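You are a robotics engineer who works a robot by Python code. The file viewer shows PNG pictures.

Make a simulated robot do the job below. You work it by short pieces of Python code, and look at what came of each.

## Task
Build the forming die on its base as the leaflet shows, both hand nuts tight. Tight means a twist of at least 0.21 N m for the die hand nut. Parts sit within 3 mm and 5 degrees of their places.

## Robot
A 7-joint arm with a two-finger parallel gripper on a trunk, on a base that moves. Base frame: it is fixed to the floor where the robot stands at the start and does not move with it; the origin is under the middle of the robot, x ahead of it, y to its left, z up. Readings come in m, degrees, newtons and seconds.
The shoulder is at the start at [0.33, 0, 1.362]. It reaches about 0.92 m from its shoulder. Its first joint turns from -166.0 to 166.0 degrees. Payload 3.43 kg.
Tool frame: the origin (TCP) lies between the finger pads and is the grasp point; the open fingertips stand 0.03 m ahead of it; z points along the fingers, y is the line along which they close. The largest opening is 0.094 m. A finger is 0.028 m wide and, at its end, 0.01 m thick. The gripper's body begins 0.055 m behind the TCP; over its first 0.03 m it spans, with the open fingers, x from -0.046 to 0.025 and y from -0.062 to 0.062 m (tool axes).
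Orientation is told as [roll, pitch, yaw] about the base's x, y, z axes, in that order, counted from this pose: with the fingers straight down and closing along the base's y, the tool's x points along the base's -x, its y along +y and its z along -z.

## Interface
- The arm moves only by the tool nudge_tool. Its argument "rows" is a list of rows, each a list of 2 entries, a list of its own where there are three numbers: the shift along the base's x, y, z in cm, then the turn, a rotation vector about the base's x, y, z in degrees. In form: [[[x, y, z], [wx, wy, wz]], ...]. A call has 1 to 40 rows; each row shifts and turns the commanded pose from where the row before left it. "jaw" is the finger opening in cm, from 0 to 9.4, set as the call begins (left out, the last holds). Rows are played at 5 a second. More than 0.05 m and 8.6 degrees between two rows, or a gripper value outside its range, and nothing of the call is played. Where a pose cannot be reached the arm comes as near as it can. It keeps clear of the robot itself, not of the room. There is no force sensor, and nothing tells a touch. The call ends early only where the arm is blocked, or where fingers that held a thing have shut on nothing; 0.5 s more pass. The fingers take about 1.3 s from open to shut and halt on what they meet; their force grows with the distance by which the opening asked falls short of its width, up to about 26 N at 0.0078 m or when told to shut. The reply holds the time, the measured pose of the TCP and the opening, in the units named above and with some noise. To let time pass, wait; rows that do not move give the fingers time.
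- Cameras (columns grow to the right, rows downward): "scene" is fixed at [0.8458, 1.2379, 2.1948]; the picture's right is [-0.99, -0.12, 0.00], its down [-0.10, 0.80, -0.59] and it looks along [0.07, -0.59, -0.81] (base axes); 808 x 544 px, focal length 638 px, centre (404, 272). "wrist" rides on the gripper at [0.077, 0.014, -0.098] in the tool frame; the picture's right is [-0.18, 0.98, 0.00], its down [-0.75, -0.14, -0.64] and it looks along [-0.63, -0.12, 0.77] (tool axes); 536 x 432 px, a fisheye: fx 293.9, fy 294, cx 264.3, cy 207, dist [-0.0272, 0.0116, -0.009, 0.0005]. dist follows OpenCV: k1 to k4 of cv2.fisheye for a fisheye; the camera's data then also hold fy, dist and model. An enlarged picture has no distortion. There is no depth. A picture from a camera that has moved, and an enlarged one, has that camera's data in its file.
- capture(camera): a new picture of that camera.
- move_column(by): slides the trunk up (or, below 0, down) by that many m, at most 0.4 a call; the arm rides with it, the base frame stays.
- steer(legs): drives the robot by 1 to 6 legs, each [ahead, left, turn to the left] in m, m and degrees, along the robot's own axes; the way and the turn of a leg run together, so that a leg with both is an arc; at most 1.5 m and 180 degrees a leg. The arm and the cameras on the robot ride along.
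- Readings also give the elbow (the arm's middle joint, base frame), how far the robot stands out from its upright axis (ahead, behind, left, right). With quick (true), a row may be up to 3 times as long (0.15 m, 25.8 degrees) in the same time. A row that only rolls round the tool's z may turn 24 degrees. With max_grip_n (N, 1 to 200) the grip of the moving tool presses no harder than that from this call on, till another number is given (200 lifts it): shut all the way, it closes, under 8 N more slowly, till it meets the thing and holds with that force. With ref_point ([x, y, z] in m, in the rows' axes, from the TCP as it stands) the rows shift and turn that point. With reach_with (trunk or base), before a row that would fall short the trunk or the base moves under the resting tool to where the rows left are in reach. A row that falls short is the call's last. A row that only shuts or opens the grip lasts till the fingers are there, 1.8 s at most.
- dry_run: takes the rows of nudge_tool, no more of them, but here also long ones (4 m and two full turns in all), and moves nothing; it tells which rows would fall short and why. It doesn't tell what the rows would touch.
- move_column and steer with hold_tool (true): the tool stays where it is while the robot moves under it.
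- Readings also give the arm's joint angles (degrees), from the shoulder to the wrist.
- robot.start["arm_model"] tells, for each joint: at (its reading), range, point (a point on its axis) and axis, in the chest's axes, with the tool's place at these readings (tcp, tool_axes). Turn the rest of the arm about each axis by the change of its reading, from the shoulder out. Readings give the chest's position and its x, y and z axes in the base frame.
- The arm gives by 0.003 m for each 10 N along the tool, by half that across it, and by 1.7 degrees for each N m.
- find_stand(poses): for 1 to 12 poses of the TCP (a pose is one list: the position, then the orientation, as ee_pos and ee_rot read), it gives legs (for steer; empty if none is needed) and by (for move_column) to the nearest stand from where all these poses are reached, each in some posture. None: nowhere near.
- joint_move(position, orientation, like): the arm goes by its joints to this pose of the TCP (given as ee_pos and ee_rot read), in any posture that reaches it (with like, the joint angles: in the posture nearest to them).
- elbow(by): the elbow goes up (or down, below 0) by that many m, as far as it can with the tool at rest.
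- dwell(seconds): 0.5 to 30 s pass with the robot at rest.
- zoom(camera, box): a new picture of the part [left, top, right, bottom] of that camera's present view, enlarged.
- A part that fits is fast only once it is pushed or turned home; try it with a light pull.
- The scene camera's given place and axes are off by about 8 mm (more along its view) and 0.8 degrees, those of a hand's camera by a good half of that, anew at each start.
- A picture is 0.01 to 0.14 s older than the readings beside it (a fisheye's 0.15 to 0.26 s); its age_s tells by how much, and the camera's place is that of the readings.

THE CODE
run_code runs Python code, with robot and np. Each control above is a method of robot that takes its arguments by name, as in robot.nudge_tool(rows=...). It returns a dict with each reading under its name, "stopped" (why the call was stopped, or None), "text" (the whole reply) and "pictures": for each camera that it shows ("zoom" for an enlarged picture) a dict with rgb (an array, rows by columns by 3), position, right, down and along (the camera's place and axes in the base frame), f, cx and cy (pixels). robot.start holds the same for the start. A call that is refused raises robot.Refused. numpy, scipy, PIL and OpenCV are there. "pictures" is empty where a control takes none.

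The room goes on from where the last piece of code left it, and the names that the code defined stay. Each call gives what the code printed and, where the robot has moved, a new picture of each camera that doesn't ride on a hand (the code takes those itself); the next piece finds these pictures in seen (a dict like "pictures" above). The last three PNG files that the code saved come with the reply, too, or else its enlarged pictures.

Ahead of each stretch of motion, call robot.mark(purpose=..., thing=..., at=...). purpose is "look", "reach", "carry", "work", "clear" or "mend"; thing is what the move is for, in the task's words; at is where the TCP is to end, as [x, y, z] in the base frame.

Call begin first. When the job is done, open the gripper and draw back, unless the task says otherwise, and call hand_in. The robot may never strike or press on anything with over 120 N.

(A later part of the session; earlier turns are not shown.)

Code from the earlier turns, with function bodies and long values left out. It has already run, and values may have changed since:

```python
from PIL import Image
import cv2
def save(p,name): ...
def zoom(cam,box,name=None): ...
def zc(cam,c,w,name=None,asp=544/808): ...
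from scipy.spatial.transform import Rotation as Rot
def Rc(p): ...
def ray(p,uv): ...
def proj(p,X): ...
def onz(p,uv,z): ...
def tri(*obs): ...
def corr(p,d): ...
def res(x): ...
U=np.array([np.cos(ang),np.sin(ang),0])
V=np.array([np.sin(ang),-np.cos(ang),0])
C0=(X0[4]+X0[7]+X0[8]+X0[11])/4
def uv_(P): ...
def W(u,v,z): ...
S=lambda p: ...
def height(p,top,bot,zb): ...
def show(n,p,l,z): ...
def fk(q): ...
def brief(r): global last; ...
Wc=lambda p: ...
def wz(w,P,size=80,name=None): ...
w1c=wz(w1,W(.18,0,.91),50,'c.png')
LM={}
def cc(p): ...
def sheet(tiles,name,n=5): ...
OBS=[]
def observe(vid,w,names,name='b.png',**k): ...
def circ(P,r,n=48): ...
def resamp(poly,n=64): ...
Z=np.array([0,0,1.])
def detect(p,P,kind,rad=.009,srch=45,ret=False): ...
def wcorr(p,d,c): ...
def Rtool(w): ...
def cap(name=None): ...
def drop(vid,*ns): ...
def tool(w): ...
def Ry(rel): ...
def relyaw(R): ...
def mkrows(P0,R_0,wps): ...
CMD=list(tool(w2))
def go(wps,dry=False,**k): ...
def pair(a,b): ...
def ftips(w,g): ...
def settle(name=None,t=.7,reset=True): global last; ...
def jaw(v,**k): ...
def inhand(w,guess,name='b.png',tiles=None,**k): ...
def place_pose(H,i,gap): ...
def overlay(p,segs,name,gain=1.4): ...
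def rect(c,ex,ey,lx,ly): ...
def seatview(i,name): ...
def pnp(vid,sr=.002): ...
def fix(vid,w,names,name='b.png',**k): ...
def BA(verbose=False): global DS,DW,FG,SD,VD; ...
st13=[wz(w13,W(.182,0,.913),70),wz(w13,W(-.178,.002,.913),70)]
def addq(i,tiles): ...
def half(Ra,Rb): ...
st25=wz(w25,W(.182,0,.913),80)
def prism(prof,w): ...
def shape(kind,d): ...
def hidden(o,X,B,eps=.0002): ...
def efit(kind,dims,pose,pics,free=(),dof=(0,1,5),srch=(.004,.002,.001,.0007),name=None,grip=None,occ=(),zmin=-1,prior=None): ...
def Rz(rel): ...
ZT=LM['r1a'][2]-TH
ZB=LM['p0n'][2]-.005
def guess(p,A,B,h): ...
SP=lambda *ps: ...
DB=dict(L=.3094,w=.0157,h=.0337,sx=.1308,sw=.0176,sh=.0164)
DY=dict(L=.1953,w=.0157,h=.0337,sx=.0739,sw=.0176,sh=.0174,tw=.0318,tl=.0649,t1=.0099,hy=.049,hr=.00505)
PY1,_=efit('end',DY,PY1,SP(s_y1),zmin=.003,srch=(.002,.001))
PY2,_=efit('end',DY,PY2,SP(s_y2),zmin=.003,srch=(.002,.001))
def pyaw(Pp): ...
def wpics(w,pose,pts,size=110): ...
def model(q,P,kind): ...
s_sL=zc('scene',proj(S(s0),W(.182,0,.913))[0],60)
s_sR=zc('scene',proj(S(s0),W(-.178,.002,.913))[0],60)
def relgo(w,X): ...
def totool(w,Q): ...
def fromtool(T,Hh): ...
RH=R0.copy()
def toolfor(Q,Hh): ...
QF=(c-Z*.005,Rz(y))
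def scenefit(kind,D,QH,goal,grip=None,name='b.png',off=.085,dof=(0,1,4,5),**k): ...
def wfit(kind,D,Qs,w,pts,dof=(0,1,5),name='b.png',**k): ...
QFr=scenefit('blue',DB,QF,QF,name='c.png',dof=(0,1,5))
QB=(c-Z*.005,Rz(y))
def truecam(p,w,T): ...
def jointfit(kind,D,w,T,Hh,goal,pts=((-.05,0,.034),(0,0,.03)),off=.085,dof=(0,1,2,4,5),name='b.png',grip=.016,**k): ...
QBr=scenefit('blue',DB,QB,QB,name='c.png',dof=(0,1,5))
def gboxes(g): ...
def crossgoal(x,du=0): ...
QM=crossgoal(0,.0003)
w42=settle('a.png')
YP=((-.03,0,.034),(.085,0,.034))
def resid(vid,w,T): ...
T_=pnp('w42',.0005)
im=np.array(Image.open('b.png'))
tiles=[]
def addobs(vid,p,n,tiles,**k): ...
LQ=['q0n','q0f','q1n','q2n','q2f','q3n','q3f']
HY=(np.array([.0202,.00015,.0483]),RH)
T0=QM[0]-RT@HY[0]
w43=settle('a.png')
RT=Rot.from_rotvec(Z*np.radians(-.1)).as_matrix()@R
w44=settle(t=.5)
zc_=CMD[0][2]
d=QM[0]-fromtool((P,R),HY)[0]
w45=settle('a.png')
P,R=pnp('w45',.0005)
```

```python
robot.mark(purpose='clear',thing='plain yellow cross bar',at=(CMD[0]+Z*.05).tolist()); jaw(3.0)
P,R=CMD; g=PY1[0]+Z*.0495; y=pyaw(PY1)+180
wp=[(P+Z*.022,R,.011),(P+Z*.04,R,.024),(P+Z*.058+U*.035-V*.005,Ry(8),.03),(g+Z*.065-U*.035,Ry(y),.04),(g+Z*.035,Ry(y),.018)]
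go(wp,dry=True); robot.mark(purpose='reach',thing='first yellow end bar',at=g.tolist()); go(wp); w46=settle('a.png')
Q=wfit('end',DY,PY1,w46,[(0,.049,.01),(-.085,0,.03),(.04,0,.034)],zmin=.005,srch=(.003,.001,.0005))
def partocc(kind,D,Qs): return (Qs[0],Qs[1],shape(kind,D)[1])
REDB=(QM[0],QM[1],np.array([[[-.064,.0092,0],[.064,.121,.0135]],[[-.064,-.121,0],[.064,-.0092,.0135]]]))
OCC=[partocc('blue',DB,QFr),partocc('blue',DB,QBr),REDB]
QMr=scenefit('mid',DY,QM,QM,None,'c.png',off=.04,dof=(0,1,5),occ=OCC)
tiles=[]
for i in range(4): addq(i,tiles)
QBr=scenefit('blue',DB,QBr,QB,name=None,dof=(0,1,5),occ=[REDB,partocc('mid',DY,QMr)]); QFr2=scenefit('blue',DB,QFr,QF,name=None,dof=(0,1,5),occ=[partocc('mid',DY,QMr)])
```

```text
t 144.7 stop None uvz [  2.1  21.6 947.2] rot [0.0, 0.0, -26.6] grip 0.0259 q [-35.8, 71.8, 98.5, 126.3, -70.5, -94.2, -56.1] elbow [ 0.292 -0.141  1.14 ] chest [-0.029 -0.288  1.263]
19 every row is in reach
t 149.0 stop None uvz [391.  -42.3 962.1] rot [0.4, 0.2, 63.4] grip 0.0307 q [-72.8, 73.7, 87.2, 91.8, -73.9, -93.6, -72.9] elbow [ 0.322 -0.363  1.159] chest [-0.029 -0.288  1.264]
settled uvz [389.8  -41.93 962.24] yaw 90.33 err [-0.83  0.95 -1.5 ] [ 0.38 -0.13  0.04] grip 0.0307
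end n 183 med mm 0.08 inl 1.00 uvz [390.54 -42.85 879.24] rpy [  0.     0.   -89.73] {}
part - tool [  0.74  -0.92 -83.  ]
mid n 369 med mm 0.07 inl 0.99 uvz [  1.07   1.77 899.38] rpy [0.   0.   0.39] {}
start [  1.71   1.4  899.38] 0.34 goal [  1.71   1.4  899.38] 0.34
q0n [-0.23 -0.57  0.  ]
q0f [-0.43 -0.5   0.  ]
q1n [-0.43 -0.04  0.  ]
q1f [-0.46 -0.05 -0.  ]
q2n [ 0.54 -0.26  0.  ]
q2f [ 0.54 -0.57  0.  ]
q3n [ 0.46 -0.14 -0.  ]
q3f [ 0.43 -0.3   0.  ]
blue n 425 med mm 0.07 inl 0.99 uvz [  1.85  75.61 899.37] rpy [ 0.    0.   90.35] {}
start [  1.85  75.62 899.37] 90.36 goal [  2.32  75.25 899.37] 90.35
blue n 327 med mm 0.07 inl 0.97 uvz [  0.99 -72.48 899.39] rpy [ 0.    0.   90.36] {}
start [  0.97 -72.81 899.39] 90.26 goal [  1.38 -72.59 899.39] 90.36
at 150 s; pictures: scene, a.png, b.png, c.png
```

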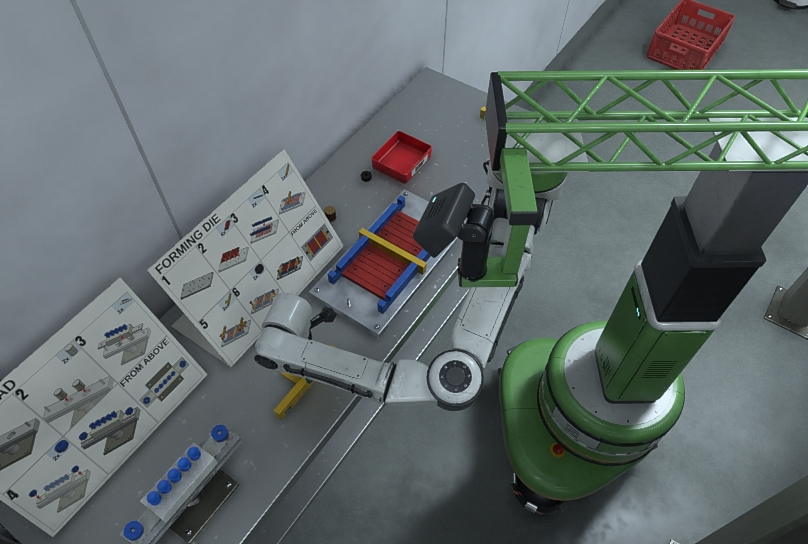

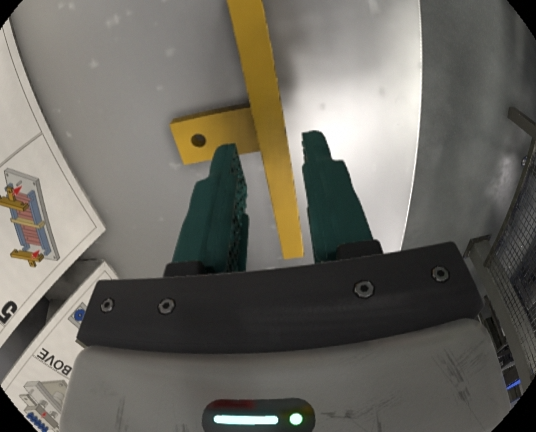

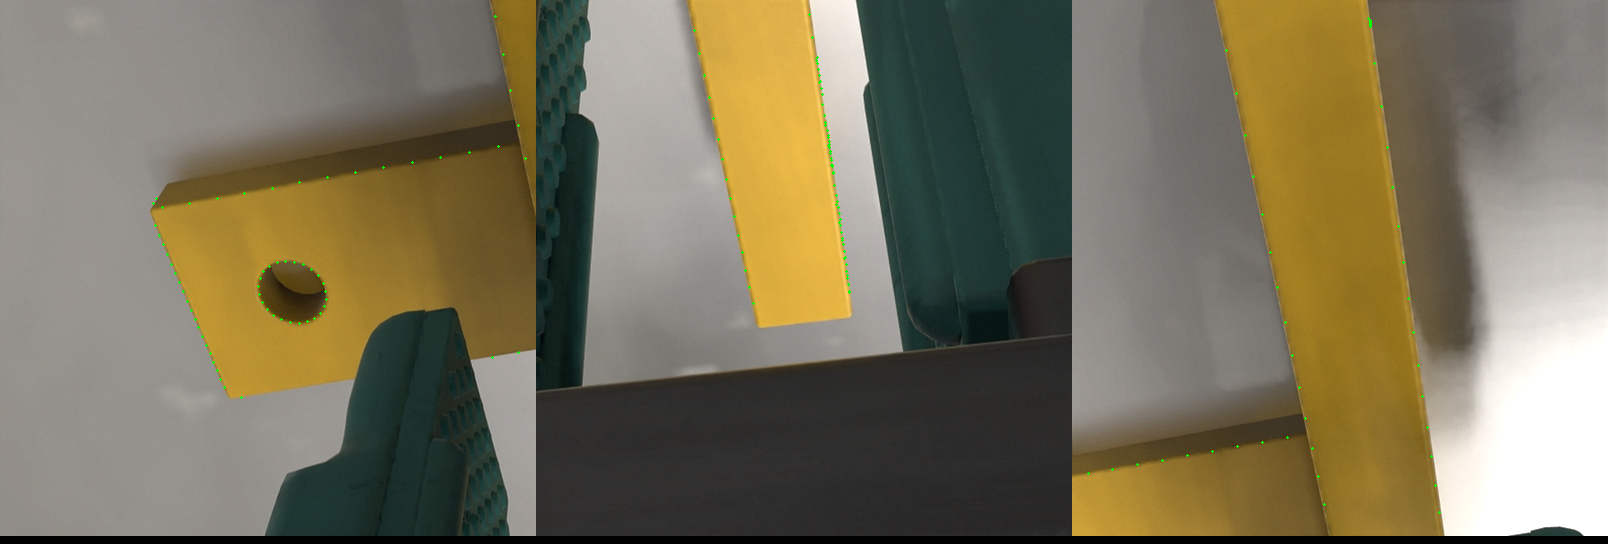

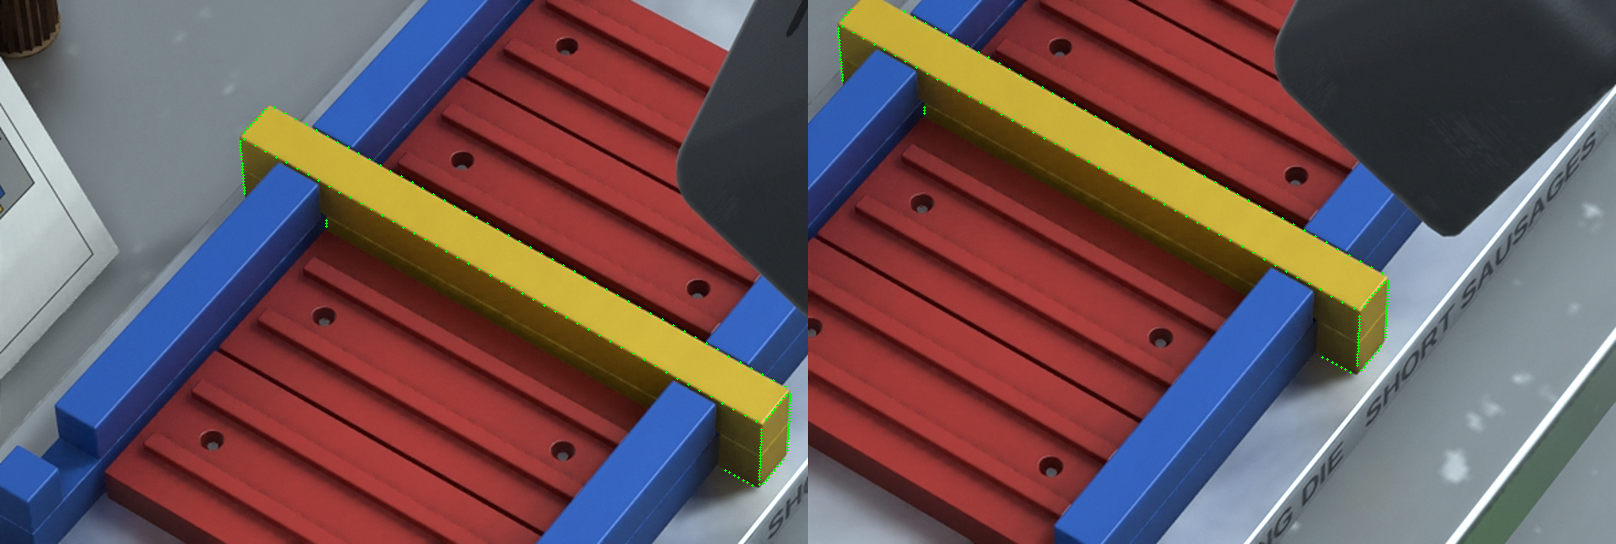

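```python
QFr=QFr2
g=relgo(w46,Q[0]+Z*.0515); CMD[1]=tool(w46)[1]; RG=half(half(CMD[1],Ry(y)),Ry(y))
go([(g+Z*.02,RG,.015),(g,RG,.01)]); jaw(0); w47=settle(t=.5); assert abs(last['grip_width']-.016)<.001
RH2=RH@np.diag([-1.,-1,1]); HE=(np.array([0,0,.0515]),RH2); print(tool(w47)[0][2]-ZT)
EP=[(0,.049,.01),(0,0,.034),(.04,0,.034)]
Q2=wfit('end',DY,fromtool(tool(w47),HE),w47,EP,dof=(0,1,2),zmin=.005,srch=(.002,.001,.0004),name=None); HE=totool(w47,Q2); print(HE[0]*1e3)
q=crossgoal(-.1308,.0001); QR=(q[0],q[1]@np.diag([-1.,-1,1])); T0,RT=toolfor(QR,HE)
robot.mark(purpose='carry',thing='first yellow end bar',at=T0.tolist())
P,R=CMD; T=T0+Z*.034
wp=[(P+Z*.015,R,.008),(P+Z*.06-U*.01,R,.023),(P+Z*.09-U*.05,Ry(y-7),.027),(T+Z*.038+U*.03,RT,.042),(T+Z*.016,RT,.02),(T,RT,.008)]
go(wp,dry=True); go(wp); w48=settle('a.png')
LQ=['q0n','q0f','q1n','q1f','q2n','q3n','q3f']
P,R=fix('w48',w48,LQ,'c.png'); resid('w48',w48,(P,R))
Q2=wfit('end',DY,fromtool(tool(w48),HE),w48,EP,dof=(0,1,2),zmin=-.005,srch=(.001,.0005,.0004)); HE=totool(w48,Q2); print(HE[0]*1e3)
print('by hand',((uv_(QR[0])-uv_(fromtool((P,R),HE)[0]))*1e3).round(2),relyaw(R),relyaw(RT))
```

```text
t 150.7 stop None uvz [391.3 -43.7 931.9] rot [-0.3, 0.3, 63.2] grip 0.0307 q [-73.6, 71.4, 89.6, 90.7, -71.9, -90.4, -71.7] elbow [ 0.315 -0.369  1.144] chest [-0.029 -0.286  1.263]
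t 151.7 stop None uvz [391.9 -43.5 932.2] rot [0.0, 0.1, 63.2] grip 0.0156 q [-73.4, 71.5, 89.6, 90.7, -71.7, -90.5, -71.9] elbow [ 0.316 -0.363  1.146] chest [-0.029 -0.286  1.263]
settled uvz [390.94 -44.5  932.3 ] yaw 90.4 err [-0.44 -0.69  0.06] [-0.17 -0.06  0.11] grip 0.0156
0.05306286117118553
end n 103 med mm 0.06 inl 1.00 uvz [391.12 -44.45 879.41] rpy [  0.07  -0.09 -89.6 ] {}
part - tool [  0.18   0.05 -52.89]
[-0.2655  0.0176 52.8935]
23 every row is in reach
t 157.2 stop None uvz [-131.1    1.6  986.5] rot [-0.3, -0.1, -26.8] grip 0.0156 q [-10.1, 75.5, 94.3, 128.9, -75.9, -95.4, -83.4] elbow [ 0.201 -0.009  1.168] chest [-0.029 -0.286  1.263]
settled uvz [-131.6     2.14  985.83] yaw 0.19 err [-2.31  0.04 -0.44] [-0.17 -0.43 -0.14] grip 0.0156
w48 pnp cost 4.7 drot [ 0.   -0.01 -0.03] dpos [1.22 0.22 0.55] true uvz [-130.38    2.36  986.38]
q0n [-0.15  0.02] q0f [ 0.09 -0.09] q1n [-0.01  0.09] q1f [0.08 0.04] q2n [ 0.02 -0.07] 
end n 145 med mm 0.07 inl 1.00 uvz [-132.11    2.74  932.77] rpy [  0.43   0.17 180.19] {}
part - tool [ -0.5    0.6  -53.07]
[-0.4421 -0.1076 53.07  ]
by hand [  1.61  -0.58 -33.94] 0.1619591461665344 0.33073467927533784
at 158 s; pictures: scene, a.png, c.png, b.png
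```

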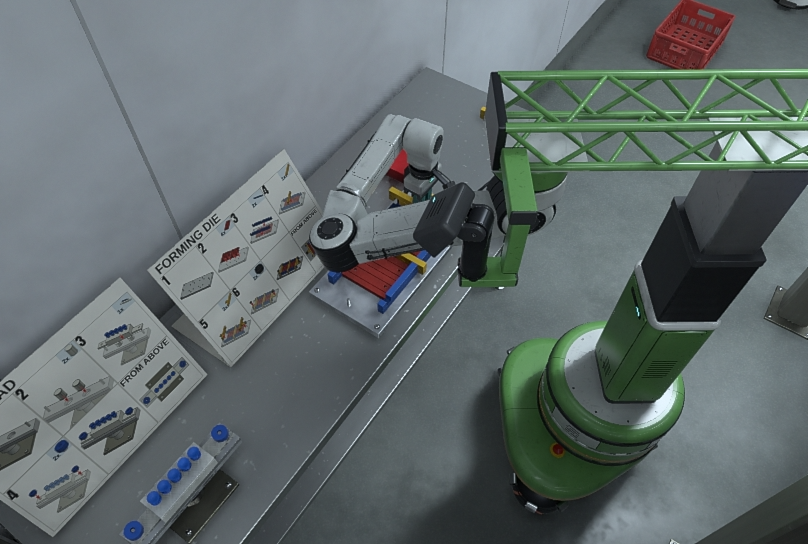

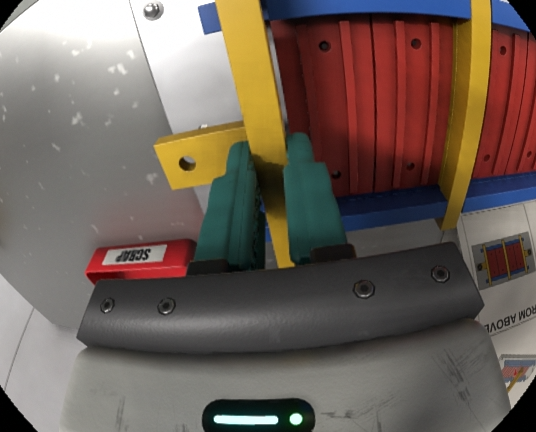

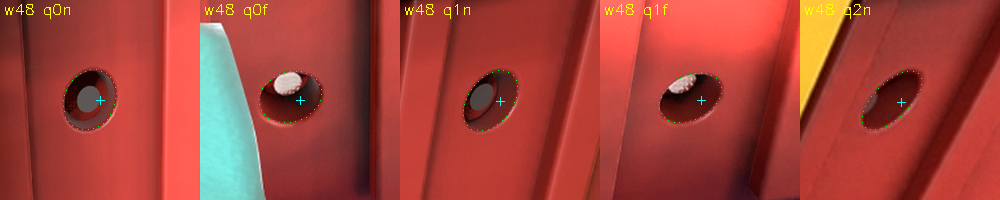

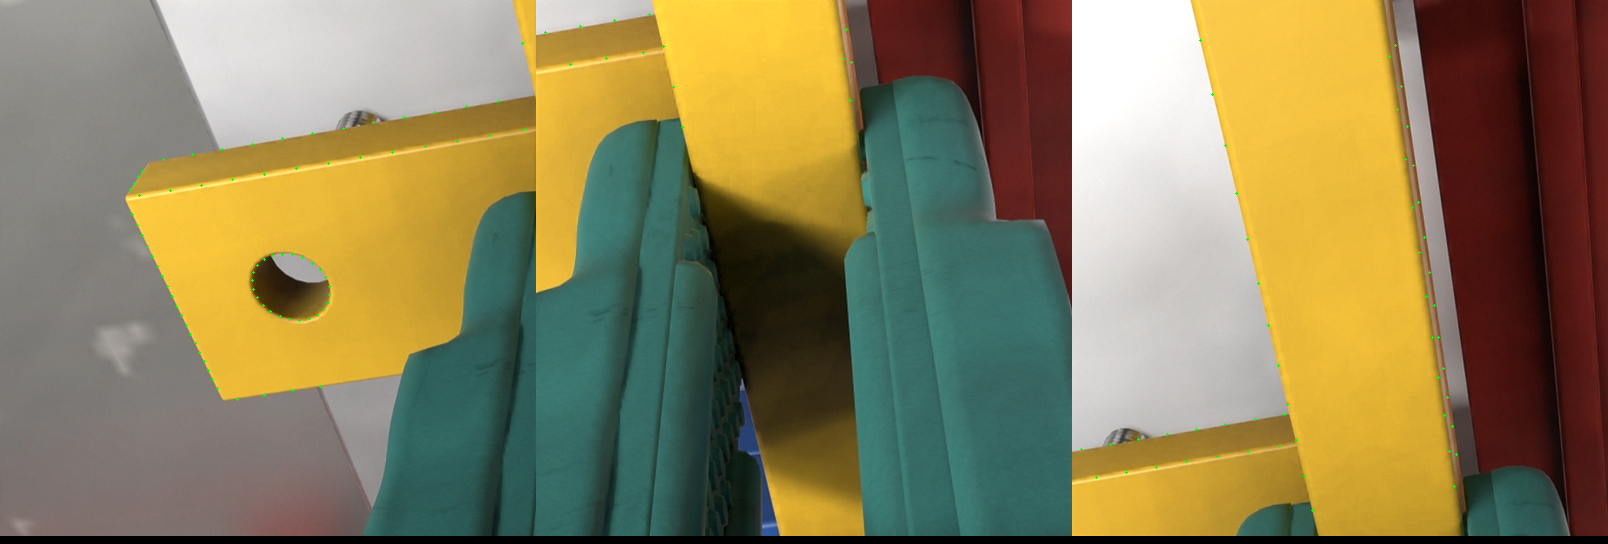

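```python
vidn=[100]
def meas(goal,Hh,LQ,name='a.png',setcmd=True):
    vidn[0]+=1; vid='v%d'%vidn[0]; zc_=CMD[0][2]; w=settle(name,t=.5); observe(vid,w,LQ,'c.png'); P,R=pnp(vid,.0005); resid(vid,w,(P,R))
    if setcmd: CMD[:]=[P,R]
    Qh=fromtool((P,R),Hh); d=goal[0]-Qh[0]; e=Rot.from_matrix(goal[1]@Qh[1].T).as_rotvec(degrees=True)
    print('goal-part',(uv_(C0+d)*1e3).round(2),'rot',np.array([e@U,e@V,e[2]]).round(2),'lag z %.2f'%((P[2]-zc_)*1e3)); return w,d,e,P[2]-zc_
def step(d,e,gap,k=.8,kr=.6,st=.003):
    go([(CMD[0]+d*[k,k,1]+Z*gap,Rot.from_rotvec(e*kr,degrees=True).as_matrix()@CMD[1],st)])
LQ=['q0n','q0f','q1n','q1f','q2n']
Qh=fromtool((P,R),HE); d=QR[0]-Qh[0]; e=Rot.from_matrix(QR[1]@Qh[1].T).as_rotvec(degrees=True)
step(d,e,.030,st=.002); w,d,e,lag=meas(QR,HE,LQ); assert np.linalg.norm(d[:2])<.001 and lag<.001
step(d,e,.019,k=.6); w,d,e,lag=meas(QR,HE,LQ); wz(w,fromtool(tool(w),HE)[0]-U*.049+Z*.01,110,'b.png');
```

```text
t 158.7 stop None uvz [-128.9    1.7  982.5] rot [0.2, 0.1, -26.9] grip 0.0156 q [-10.1, 75.4, 94.9, 128.7, -75.7, -95.5, -83.2] elbow [ 0.199 -0.01   1.164] chest [-0.029 -0.286  1.263]
settled uvz [-129.71    1.07  983.01] yaw 0.2 err [-0.62 -0.82  0.56] [ 0.18  0.31 -0.06] grip 0.0156
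v101 pnp cost 5.4 drot [-0.   -0.02 -0.02] dpos [ 0.73  0.94 -0.48] true uvz [-128.97    2.01  982.53]
q0n [-0.16  0.  ] q0f [ 0.1  -0.13] q1n [-0.05  0.09] q1f [0.07 0.02] q2n [ 0.13 -0.  ] 
goal-part [ -0.31   0.02 -30.07] rot [-0.11 -0.12  0.15] lag z 0.08
t 160.3 stop None uvz [-128.8    1.7  970.1] rot [0.2, 0.1, -26.9] grip 0.0156 q [-10.6, 74.4, 96.4, 128.1, -74.0, -94.8, -82.5] elbow [ 0.198 -0.011  1.155] chest [-0.029 -0.286  1.263]
settled uvz [-129.52    2.35  971.55] yaw 0.16 err [-0.36  0.33  0.1 ] [ 0.13  0.01 -0.11] grip 0.0156
v102 pnp cost 5.7 drot [-0.01 -0.02 -0.01] dpos [ 1.03  0.29 -0.62] true uvz [-128.49    2.64  970.93]
q0n [-0.16 -0.04] q0f [ 0.1 -0.1] q1n [0.01 0.14] q1f [ 0.03 -0.01] q2n [ 0.11 -0.02] 
goal-part [ -0.73  -0.56 -18.48] rot [-0.17 -0.05  0.19] lag z -0.52
at 161 s; pictures: scene, a.png, c.png, b.png
```

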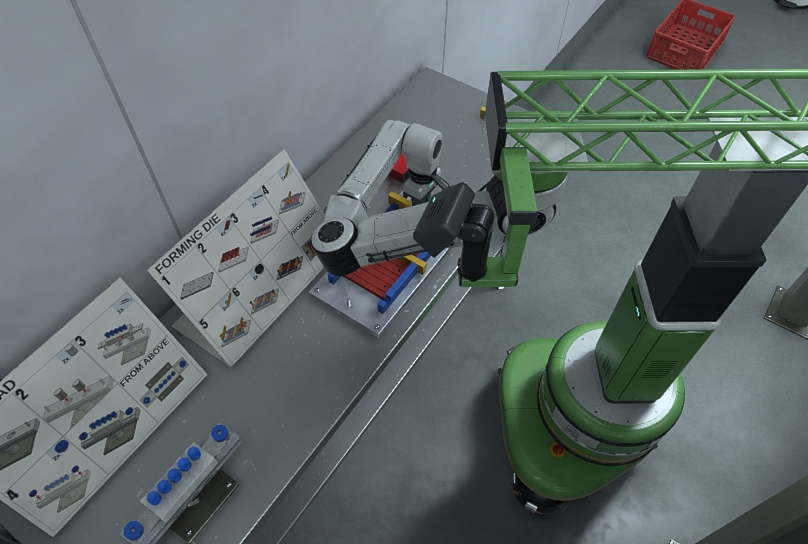

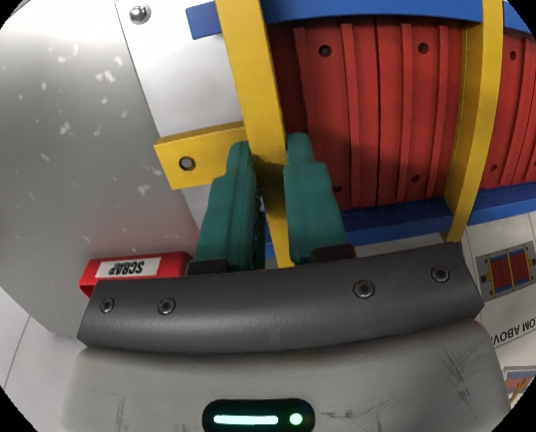

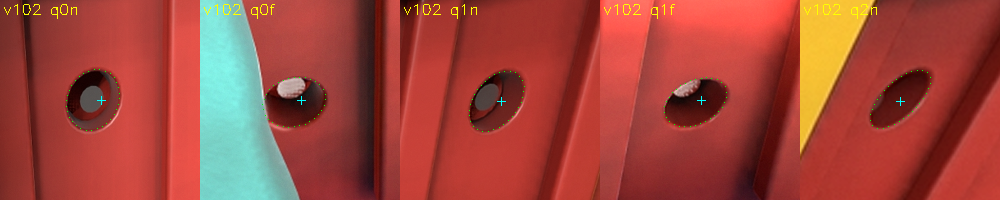

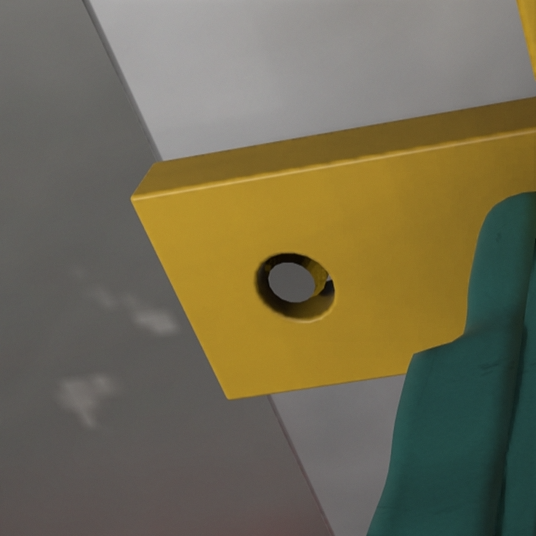

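```python
LQ=['q0n','q1n','q1f','q2n']
step(d,e,.0178,k=.85,kr=.5); w,d,e,lag=meas(QR,HE,LQ); assert np.abs(uv_(C0+d)[:2]).max()<.0005
step(d,e,.012,k=.5,kr=.3,st=.002); w,d,e,lag=meas(QR,HE,LQ,setcmd=False); assert lag<.001
go([(CMD[0]+Z*(d[2]-.0008),CMD[1],.0025)]); w,d,e,lag=meas(QR,HE,LQ[:3],setcmd=False)
Q4=scenefit('end',DY,QR,QR,None,'b.png',off=.04,dof=(0,1),occ=OCC)
```

```text
t 161.5 stop None uvz [-129.3    0.1  969.5] rot [-0.1, 0.0, -26.5] grip 0.0156 q [-10.7, 74.3, 96.4, 128.4, -73.8, -94.7, -82.9] elbow [ 0.198 -0.014  1.156] chest [-0.029 -0.286  1.263]
settled uvz [-129.22    1.38  970.59] yaw 0.49 err [-0.11 -0.79  0.34] [-0.13 -0.15  0.26] grip 0.0156
v103 pnp cost 2.2 drot [ 0.   -0.   -0.02] dpos [ 0.53  0.68 -0.23] true uvz [-128.68    2.05  970.36]
q0n [-0.06  0.01] q1n [-0.04  0.07] q1f [ 0.1  -0.06] q2n [ 0.04 -0.03] 
goal-part [ -0.37  -0.17 -17.91] rot [ 0.05  0.13 -0.14] lag z 0.11
t 162.8 stop None uvz [-129.5    0.5  963.9] rot [-0.2, -0.1, -26.5] grip 0.0156 q [-10.7, 73.8, 97.2, 128.2, -72.8, -94.5, -82.8] elbow [ 0.199 -0.017  1.157] chest [-0.029 -0.286  1.263]
settled uvz [-129.53    2.25  964.77] yaw 0.42 err [-0.66  0.28  0.32] [-0.09  0.07 -0.  ] grip 0.0156
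v104 pnp cost 2.3 drot [-0.01 -0.01 -0.  ] dpos [ 0.31 -0.93 -0.67] true uvz [-129.22    1.32  964.1 ]
q0n [-0.06 -0.04] q1n [-0.   0.1] q1f [ 0.04 -0.1 ] q2n [0.08 0.01] 
goal-part [  0.08   0.49 -11.65] rot [ 0.13  0.03 -0.09] lag z -0.35
t 164.8 stop None uvz [-129.     0.7  952.2] rot [-0.2, 0.1, -26.5] grip 0.0156 q [-10.9, 73.5, 98.9, 127.6, -71.6, -93.1, -82.5] elbow [ 0.201 -0.014  1.15 ] chest [-0.03  -0.287  1.262]
settled uvz [-130.33    0.95  952.71] yaw 0.53 err [-1.46 -1.02  0.71] [ 0.19 -0.04  0.1 ] grip 0.0156
v105 pnp cost 5.1 drot [ 0.   -0.   -0.04] dpos [ 1.27  0.62 -0.49] true uvz [-129.06    1.57  952.23]
q0n [-0.12  0.04] q1n [-0.01  0.03] q1f [ 0.19 -0.09] 
goal-part [0.   0.51 0.22] rot [-0.16  0.13 -0.16] lag z 0.23
end n 135 med mm 0.09 inl 0.82 uvz [-129.18    1.54  899.38] rpy [  0.     0.   180.33] {}
start [-129.28    2.37  899.38] 180.33 goal [-129.28    2.37  899.38] 180.33
at 165 s; pictures: scene, a.png, c.png, b.png
```

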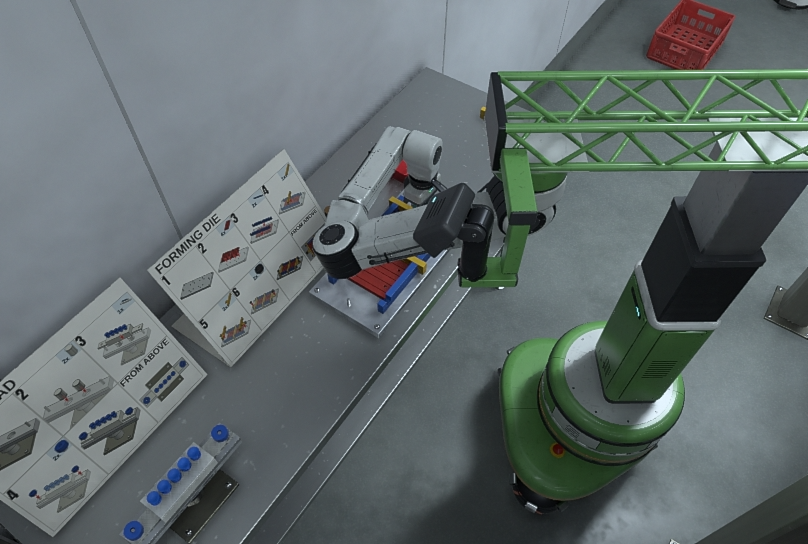

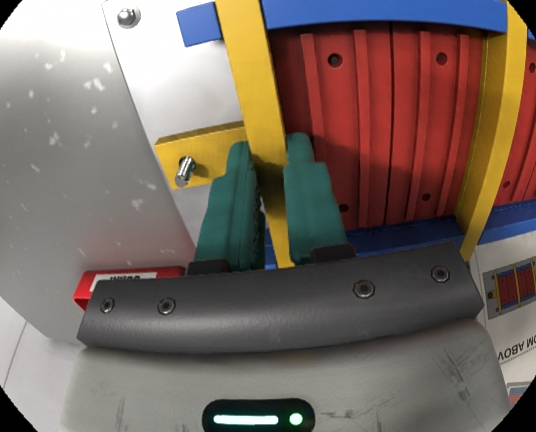

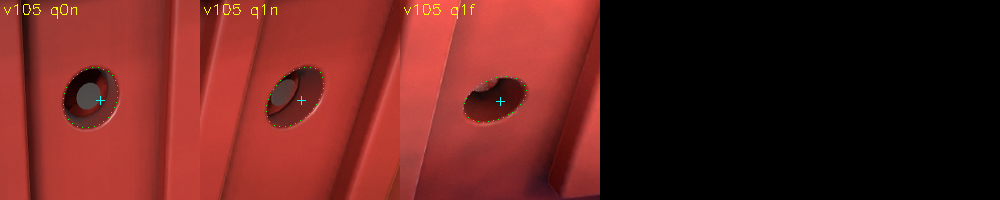

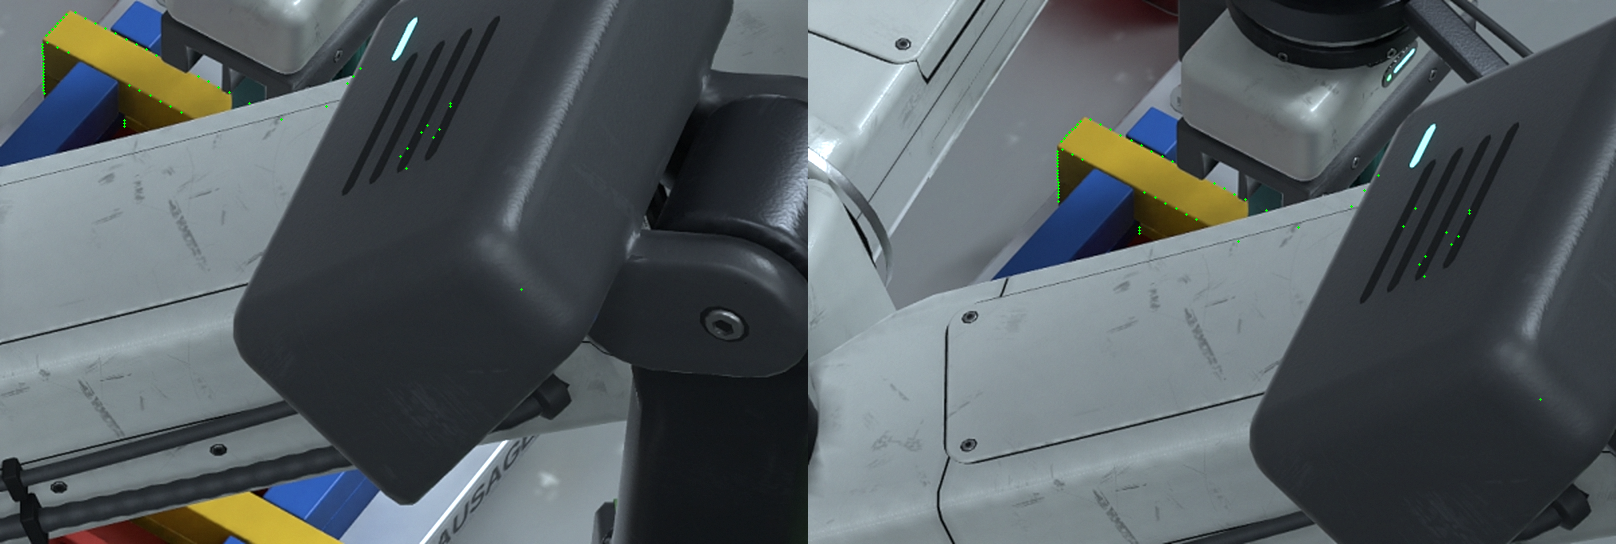

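```python
stR=wz(w,LM['sR']-Z*.005,60,'c.png'); stRc=truecam(stR,w,pnp('v105',.0005))
robot.mark(purpose='clear',thing='first yellow end bar',at=(CMD[0]+Z*.05).tolist()); jaw(2.8)
P,R=CMD; g=PY2[0]+Z*.052; y=pyaw(PY2)
wp=[(P+Z*.018,R,.01),(P+Z*.034,R,.024),(P+Z*.046-U*.035,R,.04),(g+Z*.06+U*.035,Ry(y),.042),(g+Z*.035,Ry(y),.018)]
go(wp,dry=True); robot.mark(purpose='reach',thing='second yellow end bar',at=g.tolist()); go(wp); w50=settle('a.png')
Q=wfit('end',DY,PY2,w50,[(0,.049,.01),(.05,0,.03),(-.04,0,.034)],zmin=.005,srch=(.003,.001,.0005))
QRr=scenefit('end',DY,QR,QR,None,None,off=.04,dof=(0,1),occ=OCC)
tiles=[]
for i in (2,3): addq(i,tiles)
```

```text
v105 pnp cost 5.1 drot [ 0.   -0.   -0.04] dpos [ 1.27  0.62 -0.49] true uvz [-129.06    1.57  952.23]
t 166.0 stop None uvz [-128.8    1.   951.8] rot [-0.2, 0.1, -26.5] grip 0.0277 q [-10.9, 73.5, 99.0, 127.5, -71.6, -93.1, -82.3] elbow [ 0.201 -0.014  1.15 ] chest [-0.03  -0.287  1.262]
17 every row is in reach
t 169.9 stop None uvz [-596.9   -4.7  966.5] rot [0.1, 0.1, -24.5] grip 0.0277 q [70.1, 77.5, 80.7, 50.2, -74.6, -89.0, -86.6] elbow [-0.268 -0.013  1.19 ] chest [-0.031 -0.287  1.262]
settled uvz [-598.18   -3.51  965.74] yaw 2.61 err [-1.12 -0.44 -0.5 ] [ 0.06 -0.1  -0.03] grip 0.0277
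end n 187 med mm 0.06 inl 0.97 uvz [-599.04   -3.53  879.24] rpy [0.   0.   2.66] {}
part - tool [ -0.86  -0.02 -86.5 ]
end n 179 med mm 0.08 inl 0.94 uvz [-129.18    1.62  899.38] rpy [  0.     0.   180.33] {}
start [-129.28    2.37  899.38] 180.33 goal [-129.28    2.37  899.38] 180.33
q2n [ 0.59 -0.3   0.  ]
q2f [ 0.54 -0.59  0.  ]
q3n [ 0.58 -0.2  -0.  ]
q3f [ 0.39 -0.3   0.  ]
at 170 s; pictures: scene, c.png, a.png, b.png
```

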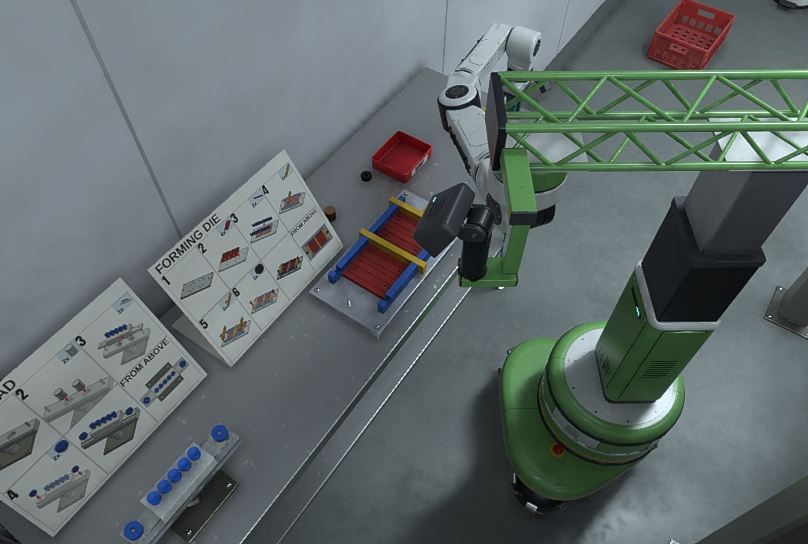

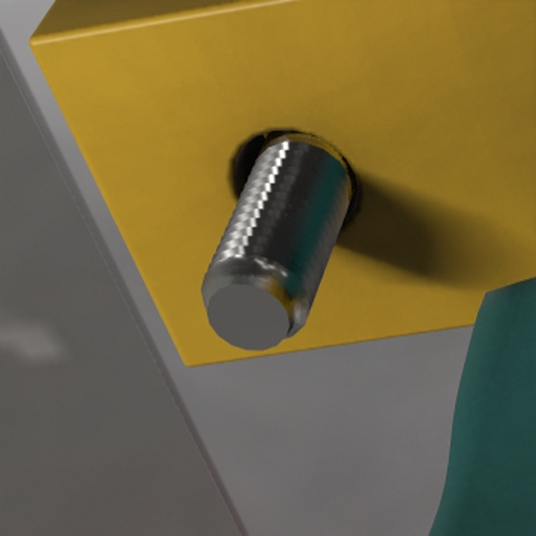

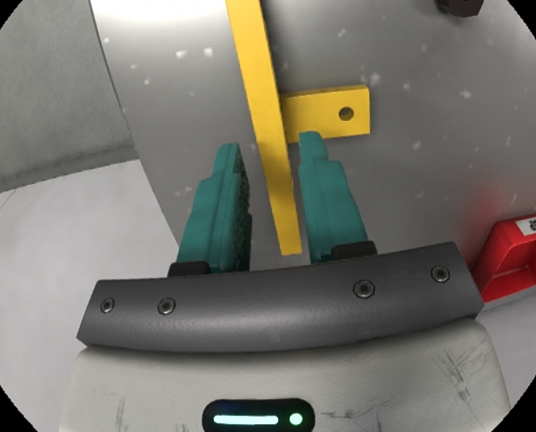

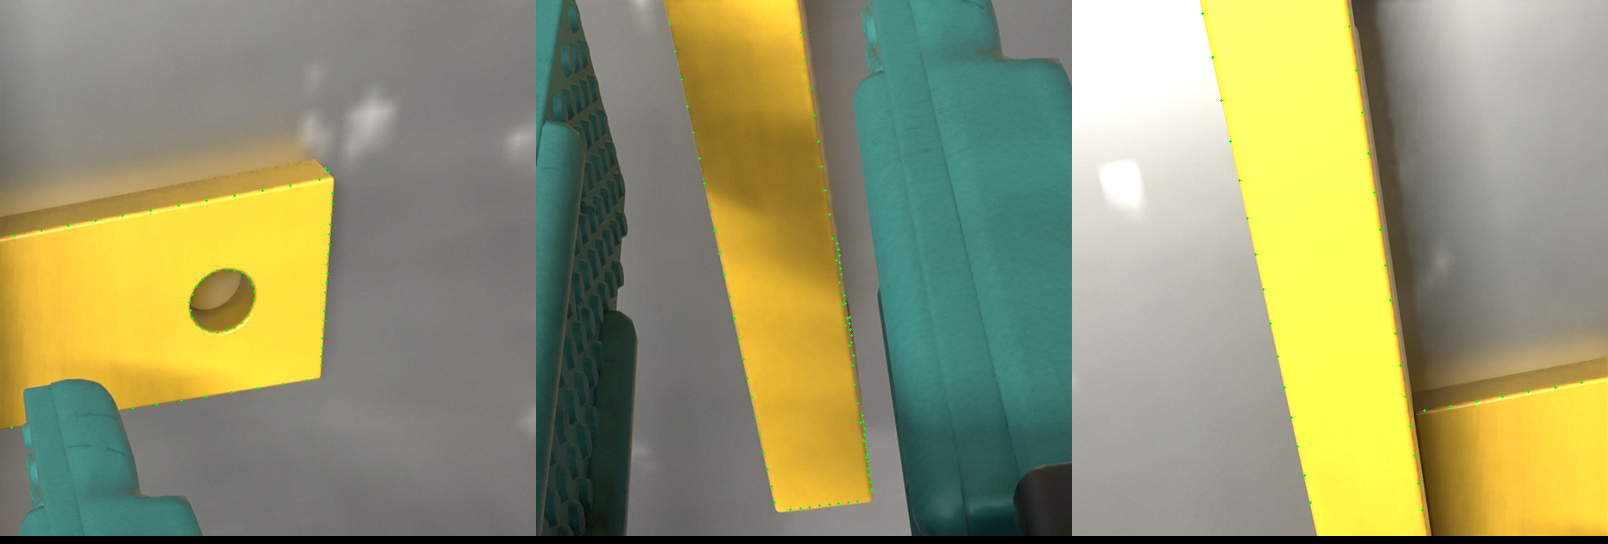

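```python
g=relgo(w50,Q[0]+Z*.052); CMD[1]=tool(w50)[1]; RG=half(CMD[1],Ry(y))
go([(g+Z*.02,RG,.015),(g,RG,.01)]); jaw(0); w51=settle(t=.5); assert abs(last['grip_width']-.016)<.001
HE=(np.array([0,0,.052]),RH); print(tool(w51)[0][2]-ZT)
EP=[(0,.049,.01),(0,0,.034),(-.04,0,.034)]
Q2=wfit('end',DY,fromtool(tool(w51),HE),w51,EP,dof=(0,1,2),zmin=.005,srch=(.002,.001,.0004),name=None); HE=totool(w51,Q2); print(HE[0]*1e3)
QL=crossgoal(.1308,.00035); T0,RT=toolfor(QL,HE)
robot.mark(purpose='carry',thing='second yellow end bar',at=T0.tolist())
P,R=CMD; T=T0+Z*.035-U*.001
wp=[(P+Z*.015,R,.008),(P+Z*.06+U*.01,R,.023),(P+Z*.09+U*.05,R,.027),(T+Z*.036-U*.03,RT,.043),(T+Z*.016,RT,.02),(T,RT,.008)]
go(wp,dry=True); go(wp); settle(t=.5)
LQ=['q2n','q2f','q3n','q1n']
w,d,e,lag=meas(QL,HE,LQ)
Q2=wfit('end',DY,fromtool(tool(w),HE),w,EP,dof=(0,1,2),zmin=-.005,srch=(.001,.0005,.0004)); HE=totool(w,Q2); print(HE[0]*1e3)
```

```text
t 171.7 stop None uvz [-597.3   -4.2  931.8] rot [-0.1, 0.2, -24.4] grip 0.0277 q [71.0, 74.6, 80.9, 47.8, -72.7, -86.2, -85.3] elbow [-0.268 -0.02   1.172] chest [-0.031 -0.287  1.262]
t 172.4 stop None uvz [-597.7   -4.6  931.1] rot [0.0, 0.2, -24.4] grip 0.0156 q [71.2, 74.6, 80.9, 47.7, -72.7, -86.2, -85.3] elbow [-0.268 -0.02   1.172] chest [-0.031 -0.287  1.262]
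settled uvz [-598.06   -3.28  930.56] yaw 2.68 err [-0.13 -0.19 -1.17] [-0.07  0.02  0.06] grip 0.0156
0.05132586366943659
end n 103 med mm 0.04 inl 1.00 uvz [-598.13   -2.36  878.61] rpy [-0.03 -0.04  2.68] {}
part - tool [ -0.07   0.92 -51.95]
[-0.8787 -0.0855 51.9504]
28 every row is in reach
t 178.9 stop None uvz [131.8  -1.7 985.4] rot [0.2, 0.2, -26.7] grip 0.0156 q [-56.0, 81.4, 96.9, 124.7, -78.9, -89.4, -34.2] elbow [ 0.336 -0.259  1.204] chest [-0.03  -0.287  1.262]
settled uvz [130.93  -0.6  985.56] yaw 0.5 err [-0.72 -0.47 -0.77] [0.07 0.16 0.17] grip 0.0156
settled uvz [130.94  -0.6  985.56] yaw 0.5 err [-0.71 -0.47 -0.77] [0.07 0.16 0.17] grip 0.0156
v106 pnp cost 4.1 drot [-0.    0.   -0.05] dpos [ 0.43 -0.61 -0.19] true uvz [131.36  -1.21 985.37]
q2n [-0.   -0.07] q2f [0.1  0.04] q3n [-0.07 -0.08] q1n [-0.03  0.15] 
goal-part [  1.13   1.15 -34.04] rot [-0.07 -0.17 -0.13] lag z -0.96
end n 127 med mm 0.09 inl 1.00 uvz [130.99   0.4  933.53] rpy [0.16 0.07 0.5 ] {}
part - tool [  0.05   1.   -52.04]
[-1.0663 -0.1029 52.0362]
at 180 s; pictures: scene, a.png, c.png, b.png
```

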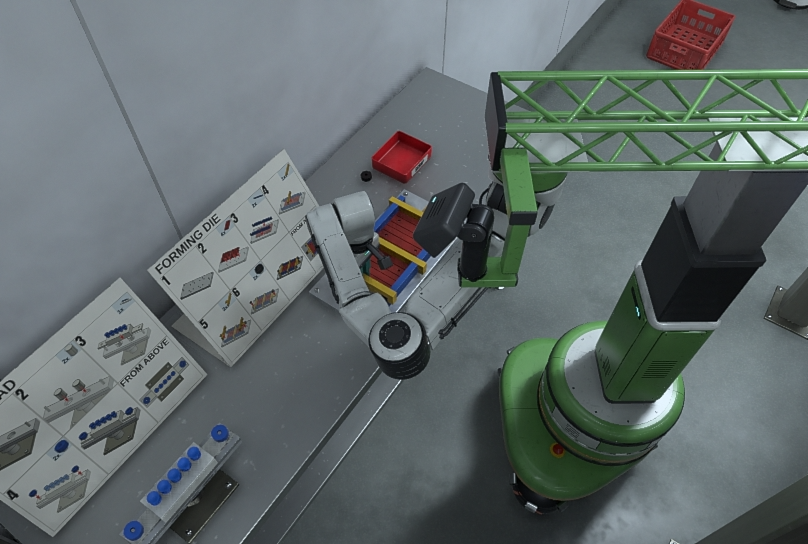

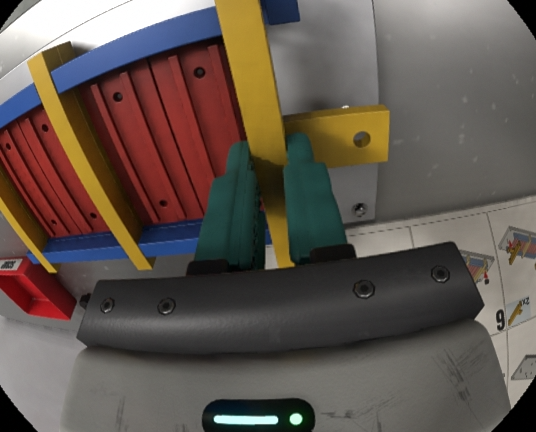

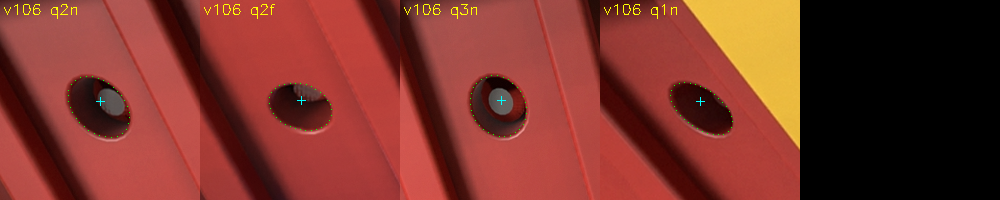

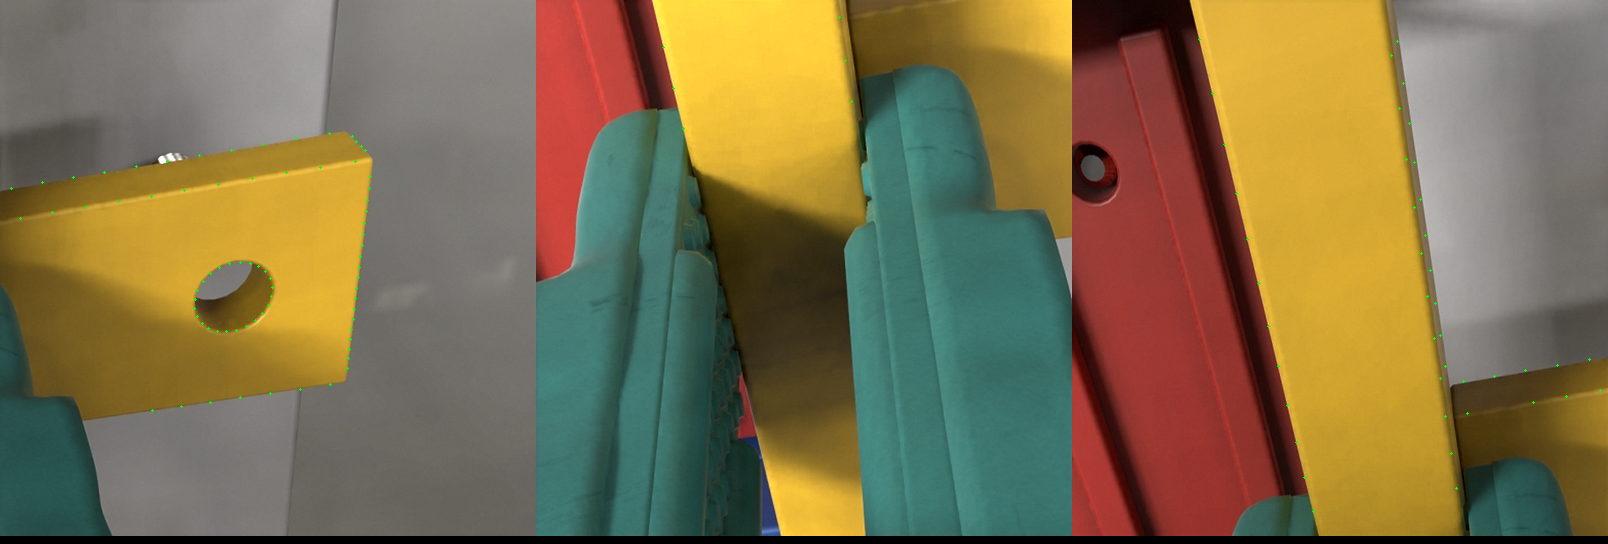

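```python
Qh=fromtool(CMD,HE); d=QL[0]-Qh[0]
step(d,e,.030,k=.85,st=.002); w,d,e,lag=meas(QL,HE,LQ); assert np.linalg.norm(d[:2])<.001 and lag<.001
step(d,e,.0185,k=.8,kr=.4); w,d,e,lag=meas(QL,HE,LQ); assert np.abs(uv_(C0+d)[:2]).max()<.00045 and lag<.001
step(d,e,.0115,k=.7,kr=.3,st=.002); w,d,e,lag=meas(QL,HE,LQ,setcmd=False); assert lag<.001
go([(CMD[0]+Z*(d[2]-.0008),CMD[1],.0025)]); w,d,e,lag=meas(QL,HE,LQ[:3],setcmd=False)
Q4=scenefit('end',DY,QL,QL,None,'b.png',off=.04,dof=(0,1),occ=OCC)
```

```text
t 180.9 stop None uvz [133.5  -1.4 982. ] rot [0.2, 0.2, -26.7] grip 0.0156 q [-55.9, 81.1, 97.3, 124.2, -78.4, -89.2, -33.9] elbow [ 0.337 -0.261  1.2  ] chest [-0.03  -0.287  1.262]
settled uvz [132.25  -0.02 982.94] yaw 0.33 err [-0.09  0.38  1.52] [ 0.07  0.08 -0.05] grip 0.0156
v107 pnp cost 1.3 drot [0.   0.   0.01] dpos [ 0.52  0.45 -1.6 ] true uvz [132.77   0.44 981.34]
q2n [ 0.06 -0.04] q2f [-0.07 -0.02] q3n [0.02 0.04] q1n [-0.04  0.02] 
goal-part [ -0.25  -0.67 -29.92] rot [-0.1  -0.15 -0.02] lag z -0.08
t 182.5 stop None uvz [132.7  -1.9 969.3] rot [-0.3, -0.1, -26.6] grip 0.0156 q [-56.6, 79.9, 98.6, 123.8, -77.0, -88.3, -33.2] elbow [ 0.335 -0.262  1.192] chest [-0.03  -0.287  1.262]
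settled uvz [132.93   0.34 969.59] yaw 0.46 err [ 0.36  0.43 -0.33] [-0.21 -0.4   0.12] grip 0.0156
v108 pnp cost 1.8 drot [ 0.    0.   -0.02] dpos [-0.23 -0.92  0.04] true uvz [132.71  -0.59 969.63]
q2n [ 0.04 -0.06] q2f [0.02 0.05] q3n [-0.05 -0.04] q1n [-0.01  0.1 ] 
goal-part [  0.24   0.13 -18.22] rot [ 0.15  0.31 -0.11] lag z -0.29
t 184.2 stop None uvz [133.1  -0.3 962.5] rot [0.0, 0.1, -26.7] grip 0.0156 q [-56.3, 79.5, 99.4, 123.5, -76.0, -88.2, -33.3] elbow [ 0.334 -0.263  1.191] chest [-0.03  -0.287  1.262]
settled uvz [131.65   0.85 962.65] yaw 0.36 err [-1.22  1.35 -0.26] [ 0.2   0.32 -0.04] grip 0.0156
v109 pnp cost 1.4 drot [ 0.01 -0.   -0.01] dpos [ 1.12 -1.17  0.21] true uvz [132.77  -0.31 962.87]
q2n [ 0.07 -0.05] q2f [-0.05  0.08] q3n [-0.04 -0.03] q1n [0.03 0.05] 
goal-part [ -0.2    0.09 -11.45] rot [-0.1  -0.11 -0.03] lag z -0.04
t 186.0 stop None uvz [132.6  -0.8 951.7] rot [0.0, 0.2, -26.7] grip 0.0156 q [-56.4, 78.5, 100.7, 122.9, -74.5, -87.6, -32.9] elbow [ 0.334 -0.262  1.179] chest [-0.03  -0.287  1.262]
settled uvz [131.75  -0.   951.26] yaw 0.48 err [-1.13  0.49  0.59] [0.22 0.22 0.07] grip 0.0156
v110 pnp cost 1.6 drot [-0.   -0.   -0.02] dpos [ 1.11 -0.44 -0.26] true uvz [132.86  -0.44 950.99]
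q2n [0.02 0.02] q2f [0.07 0.05] q3n [-0.07 -0.06] 
goal-part [-0.19  0.22  0.42] rot [-0.11 -0.   -0.13] lag z 0.33
end n 280 med mm 0.13 inl 0.88 uvz [132.67   0.37 899.38] rpy [0.   0.   0.33] {}
start [132.57   0.75 899.38] 0.33 goal [132.57   0.75 899.38] 0.33
at 186 s; pictures: scene, a.png, c.png, b.png
```

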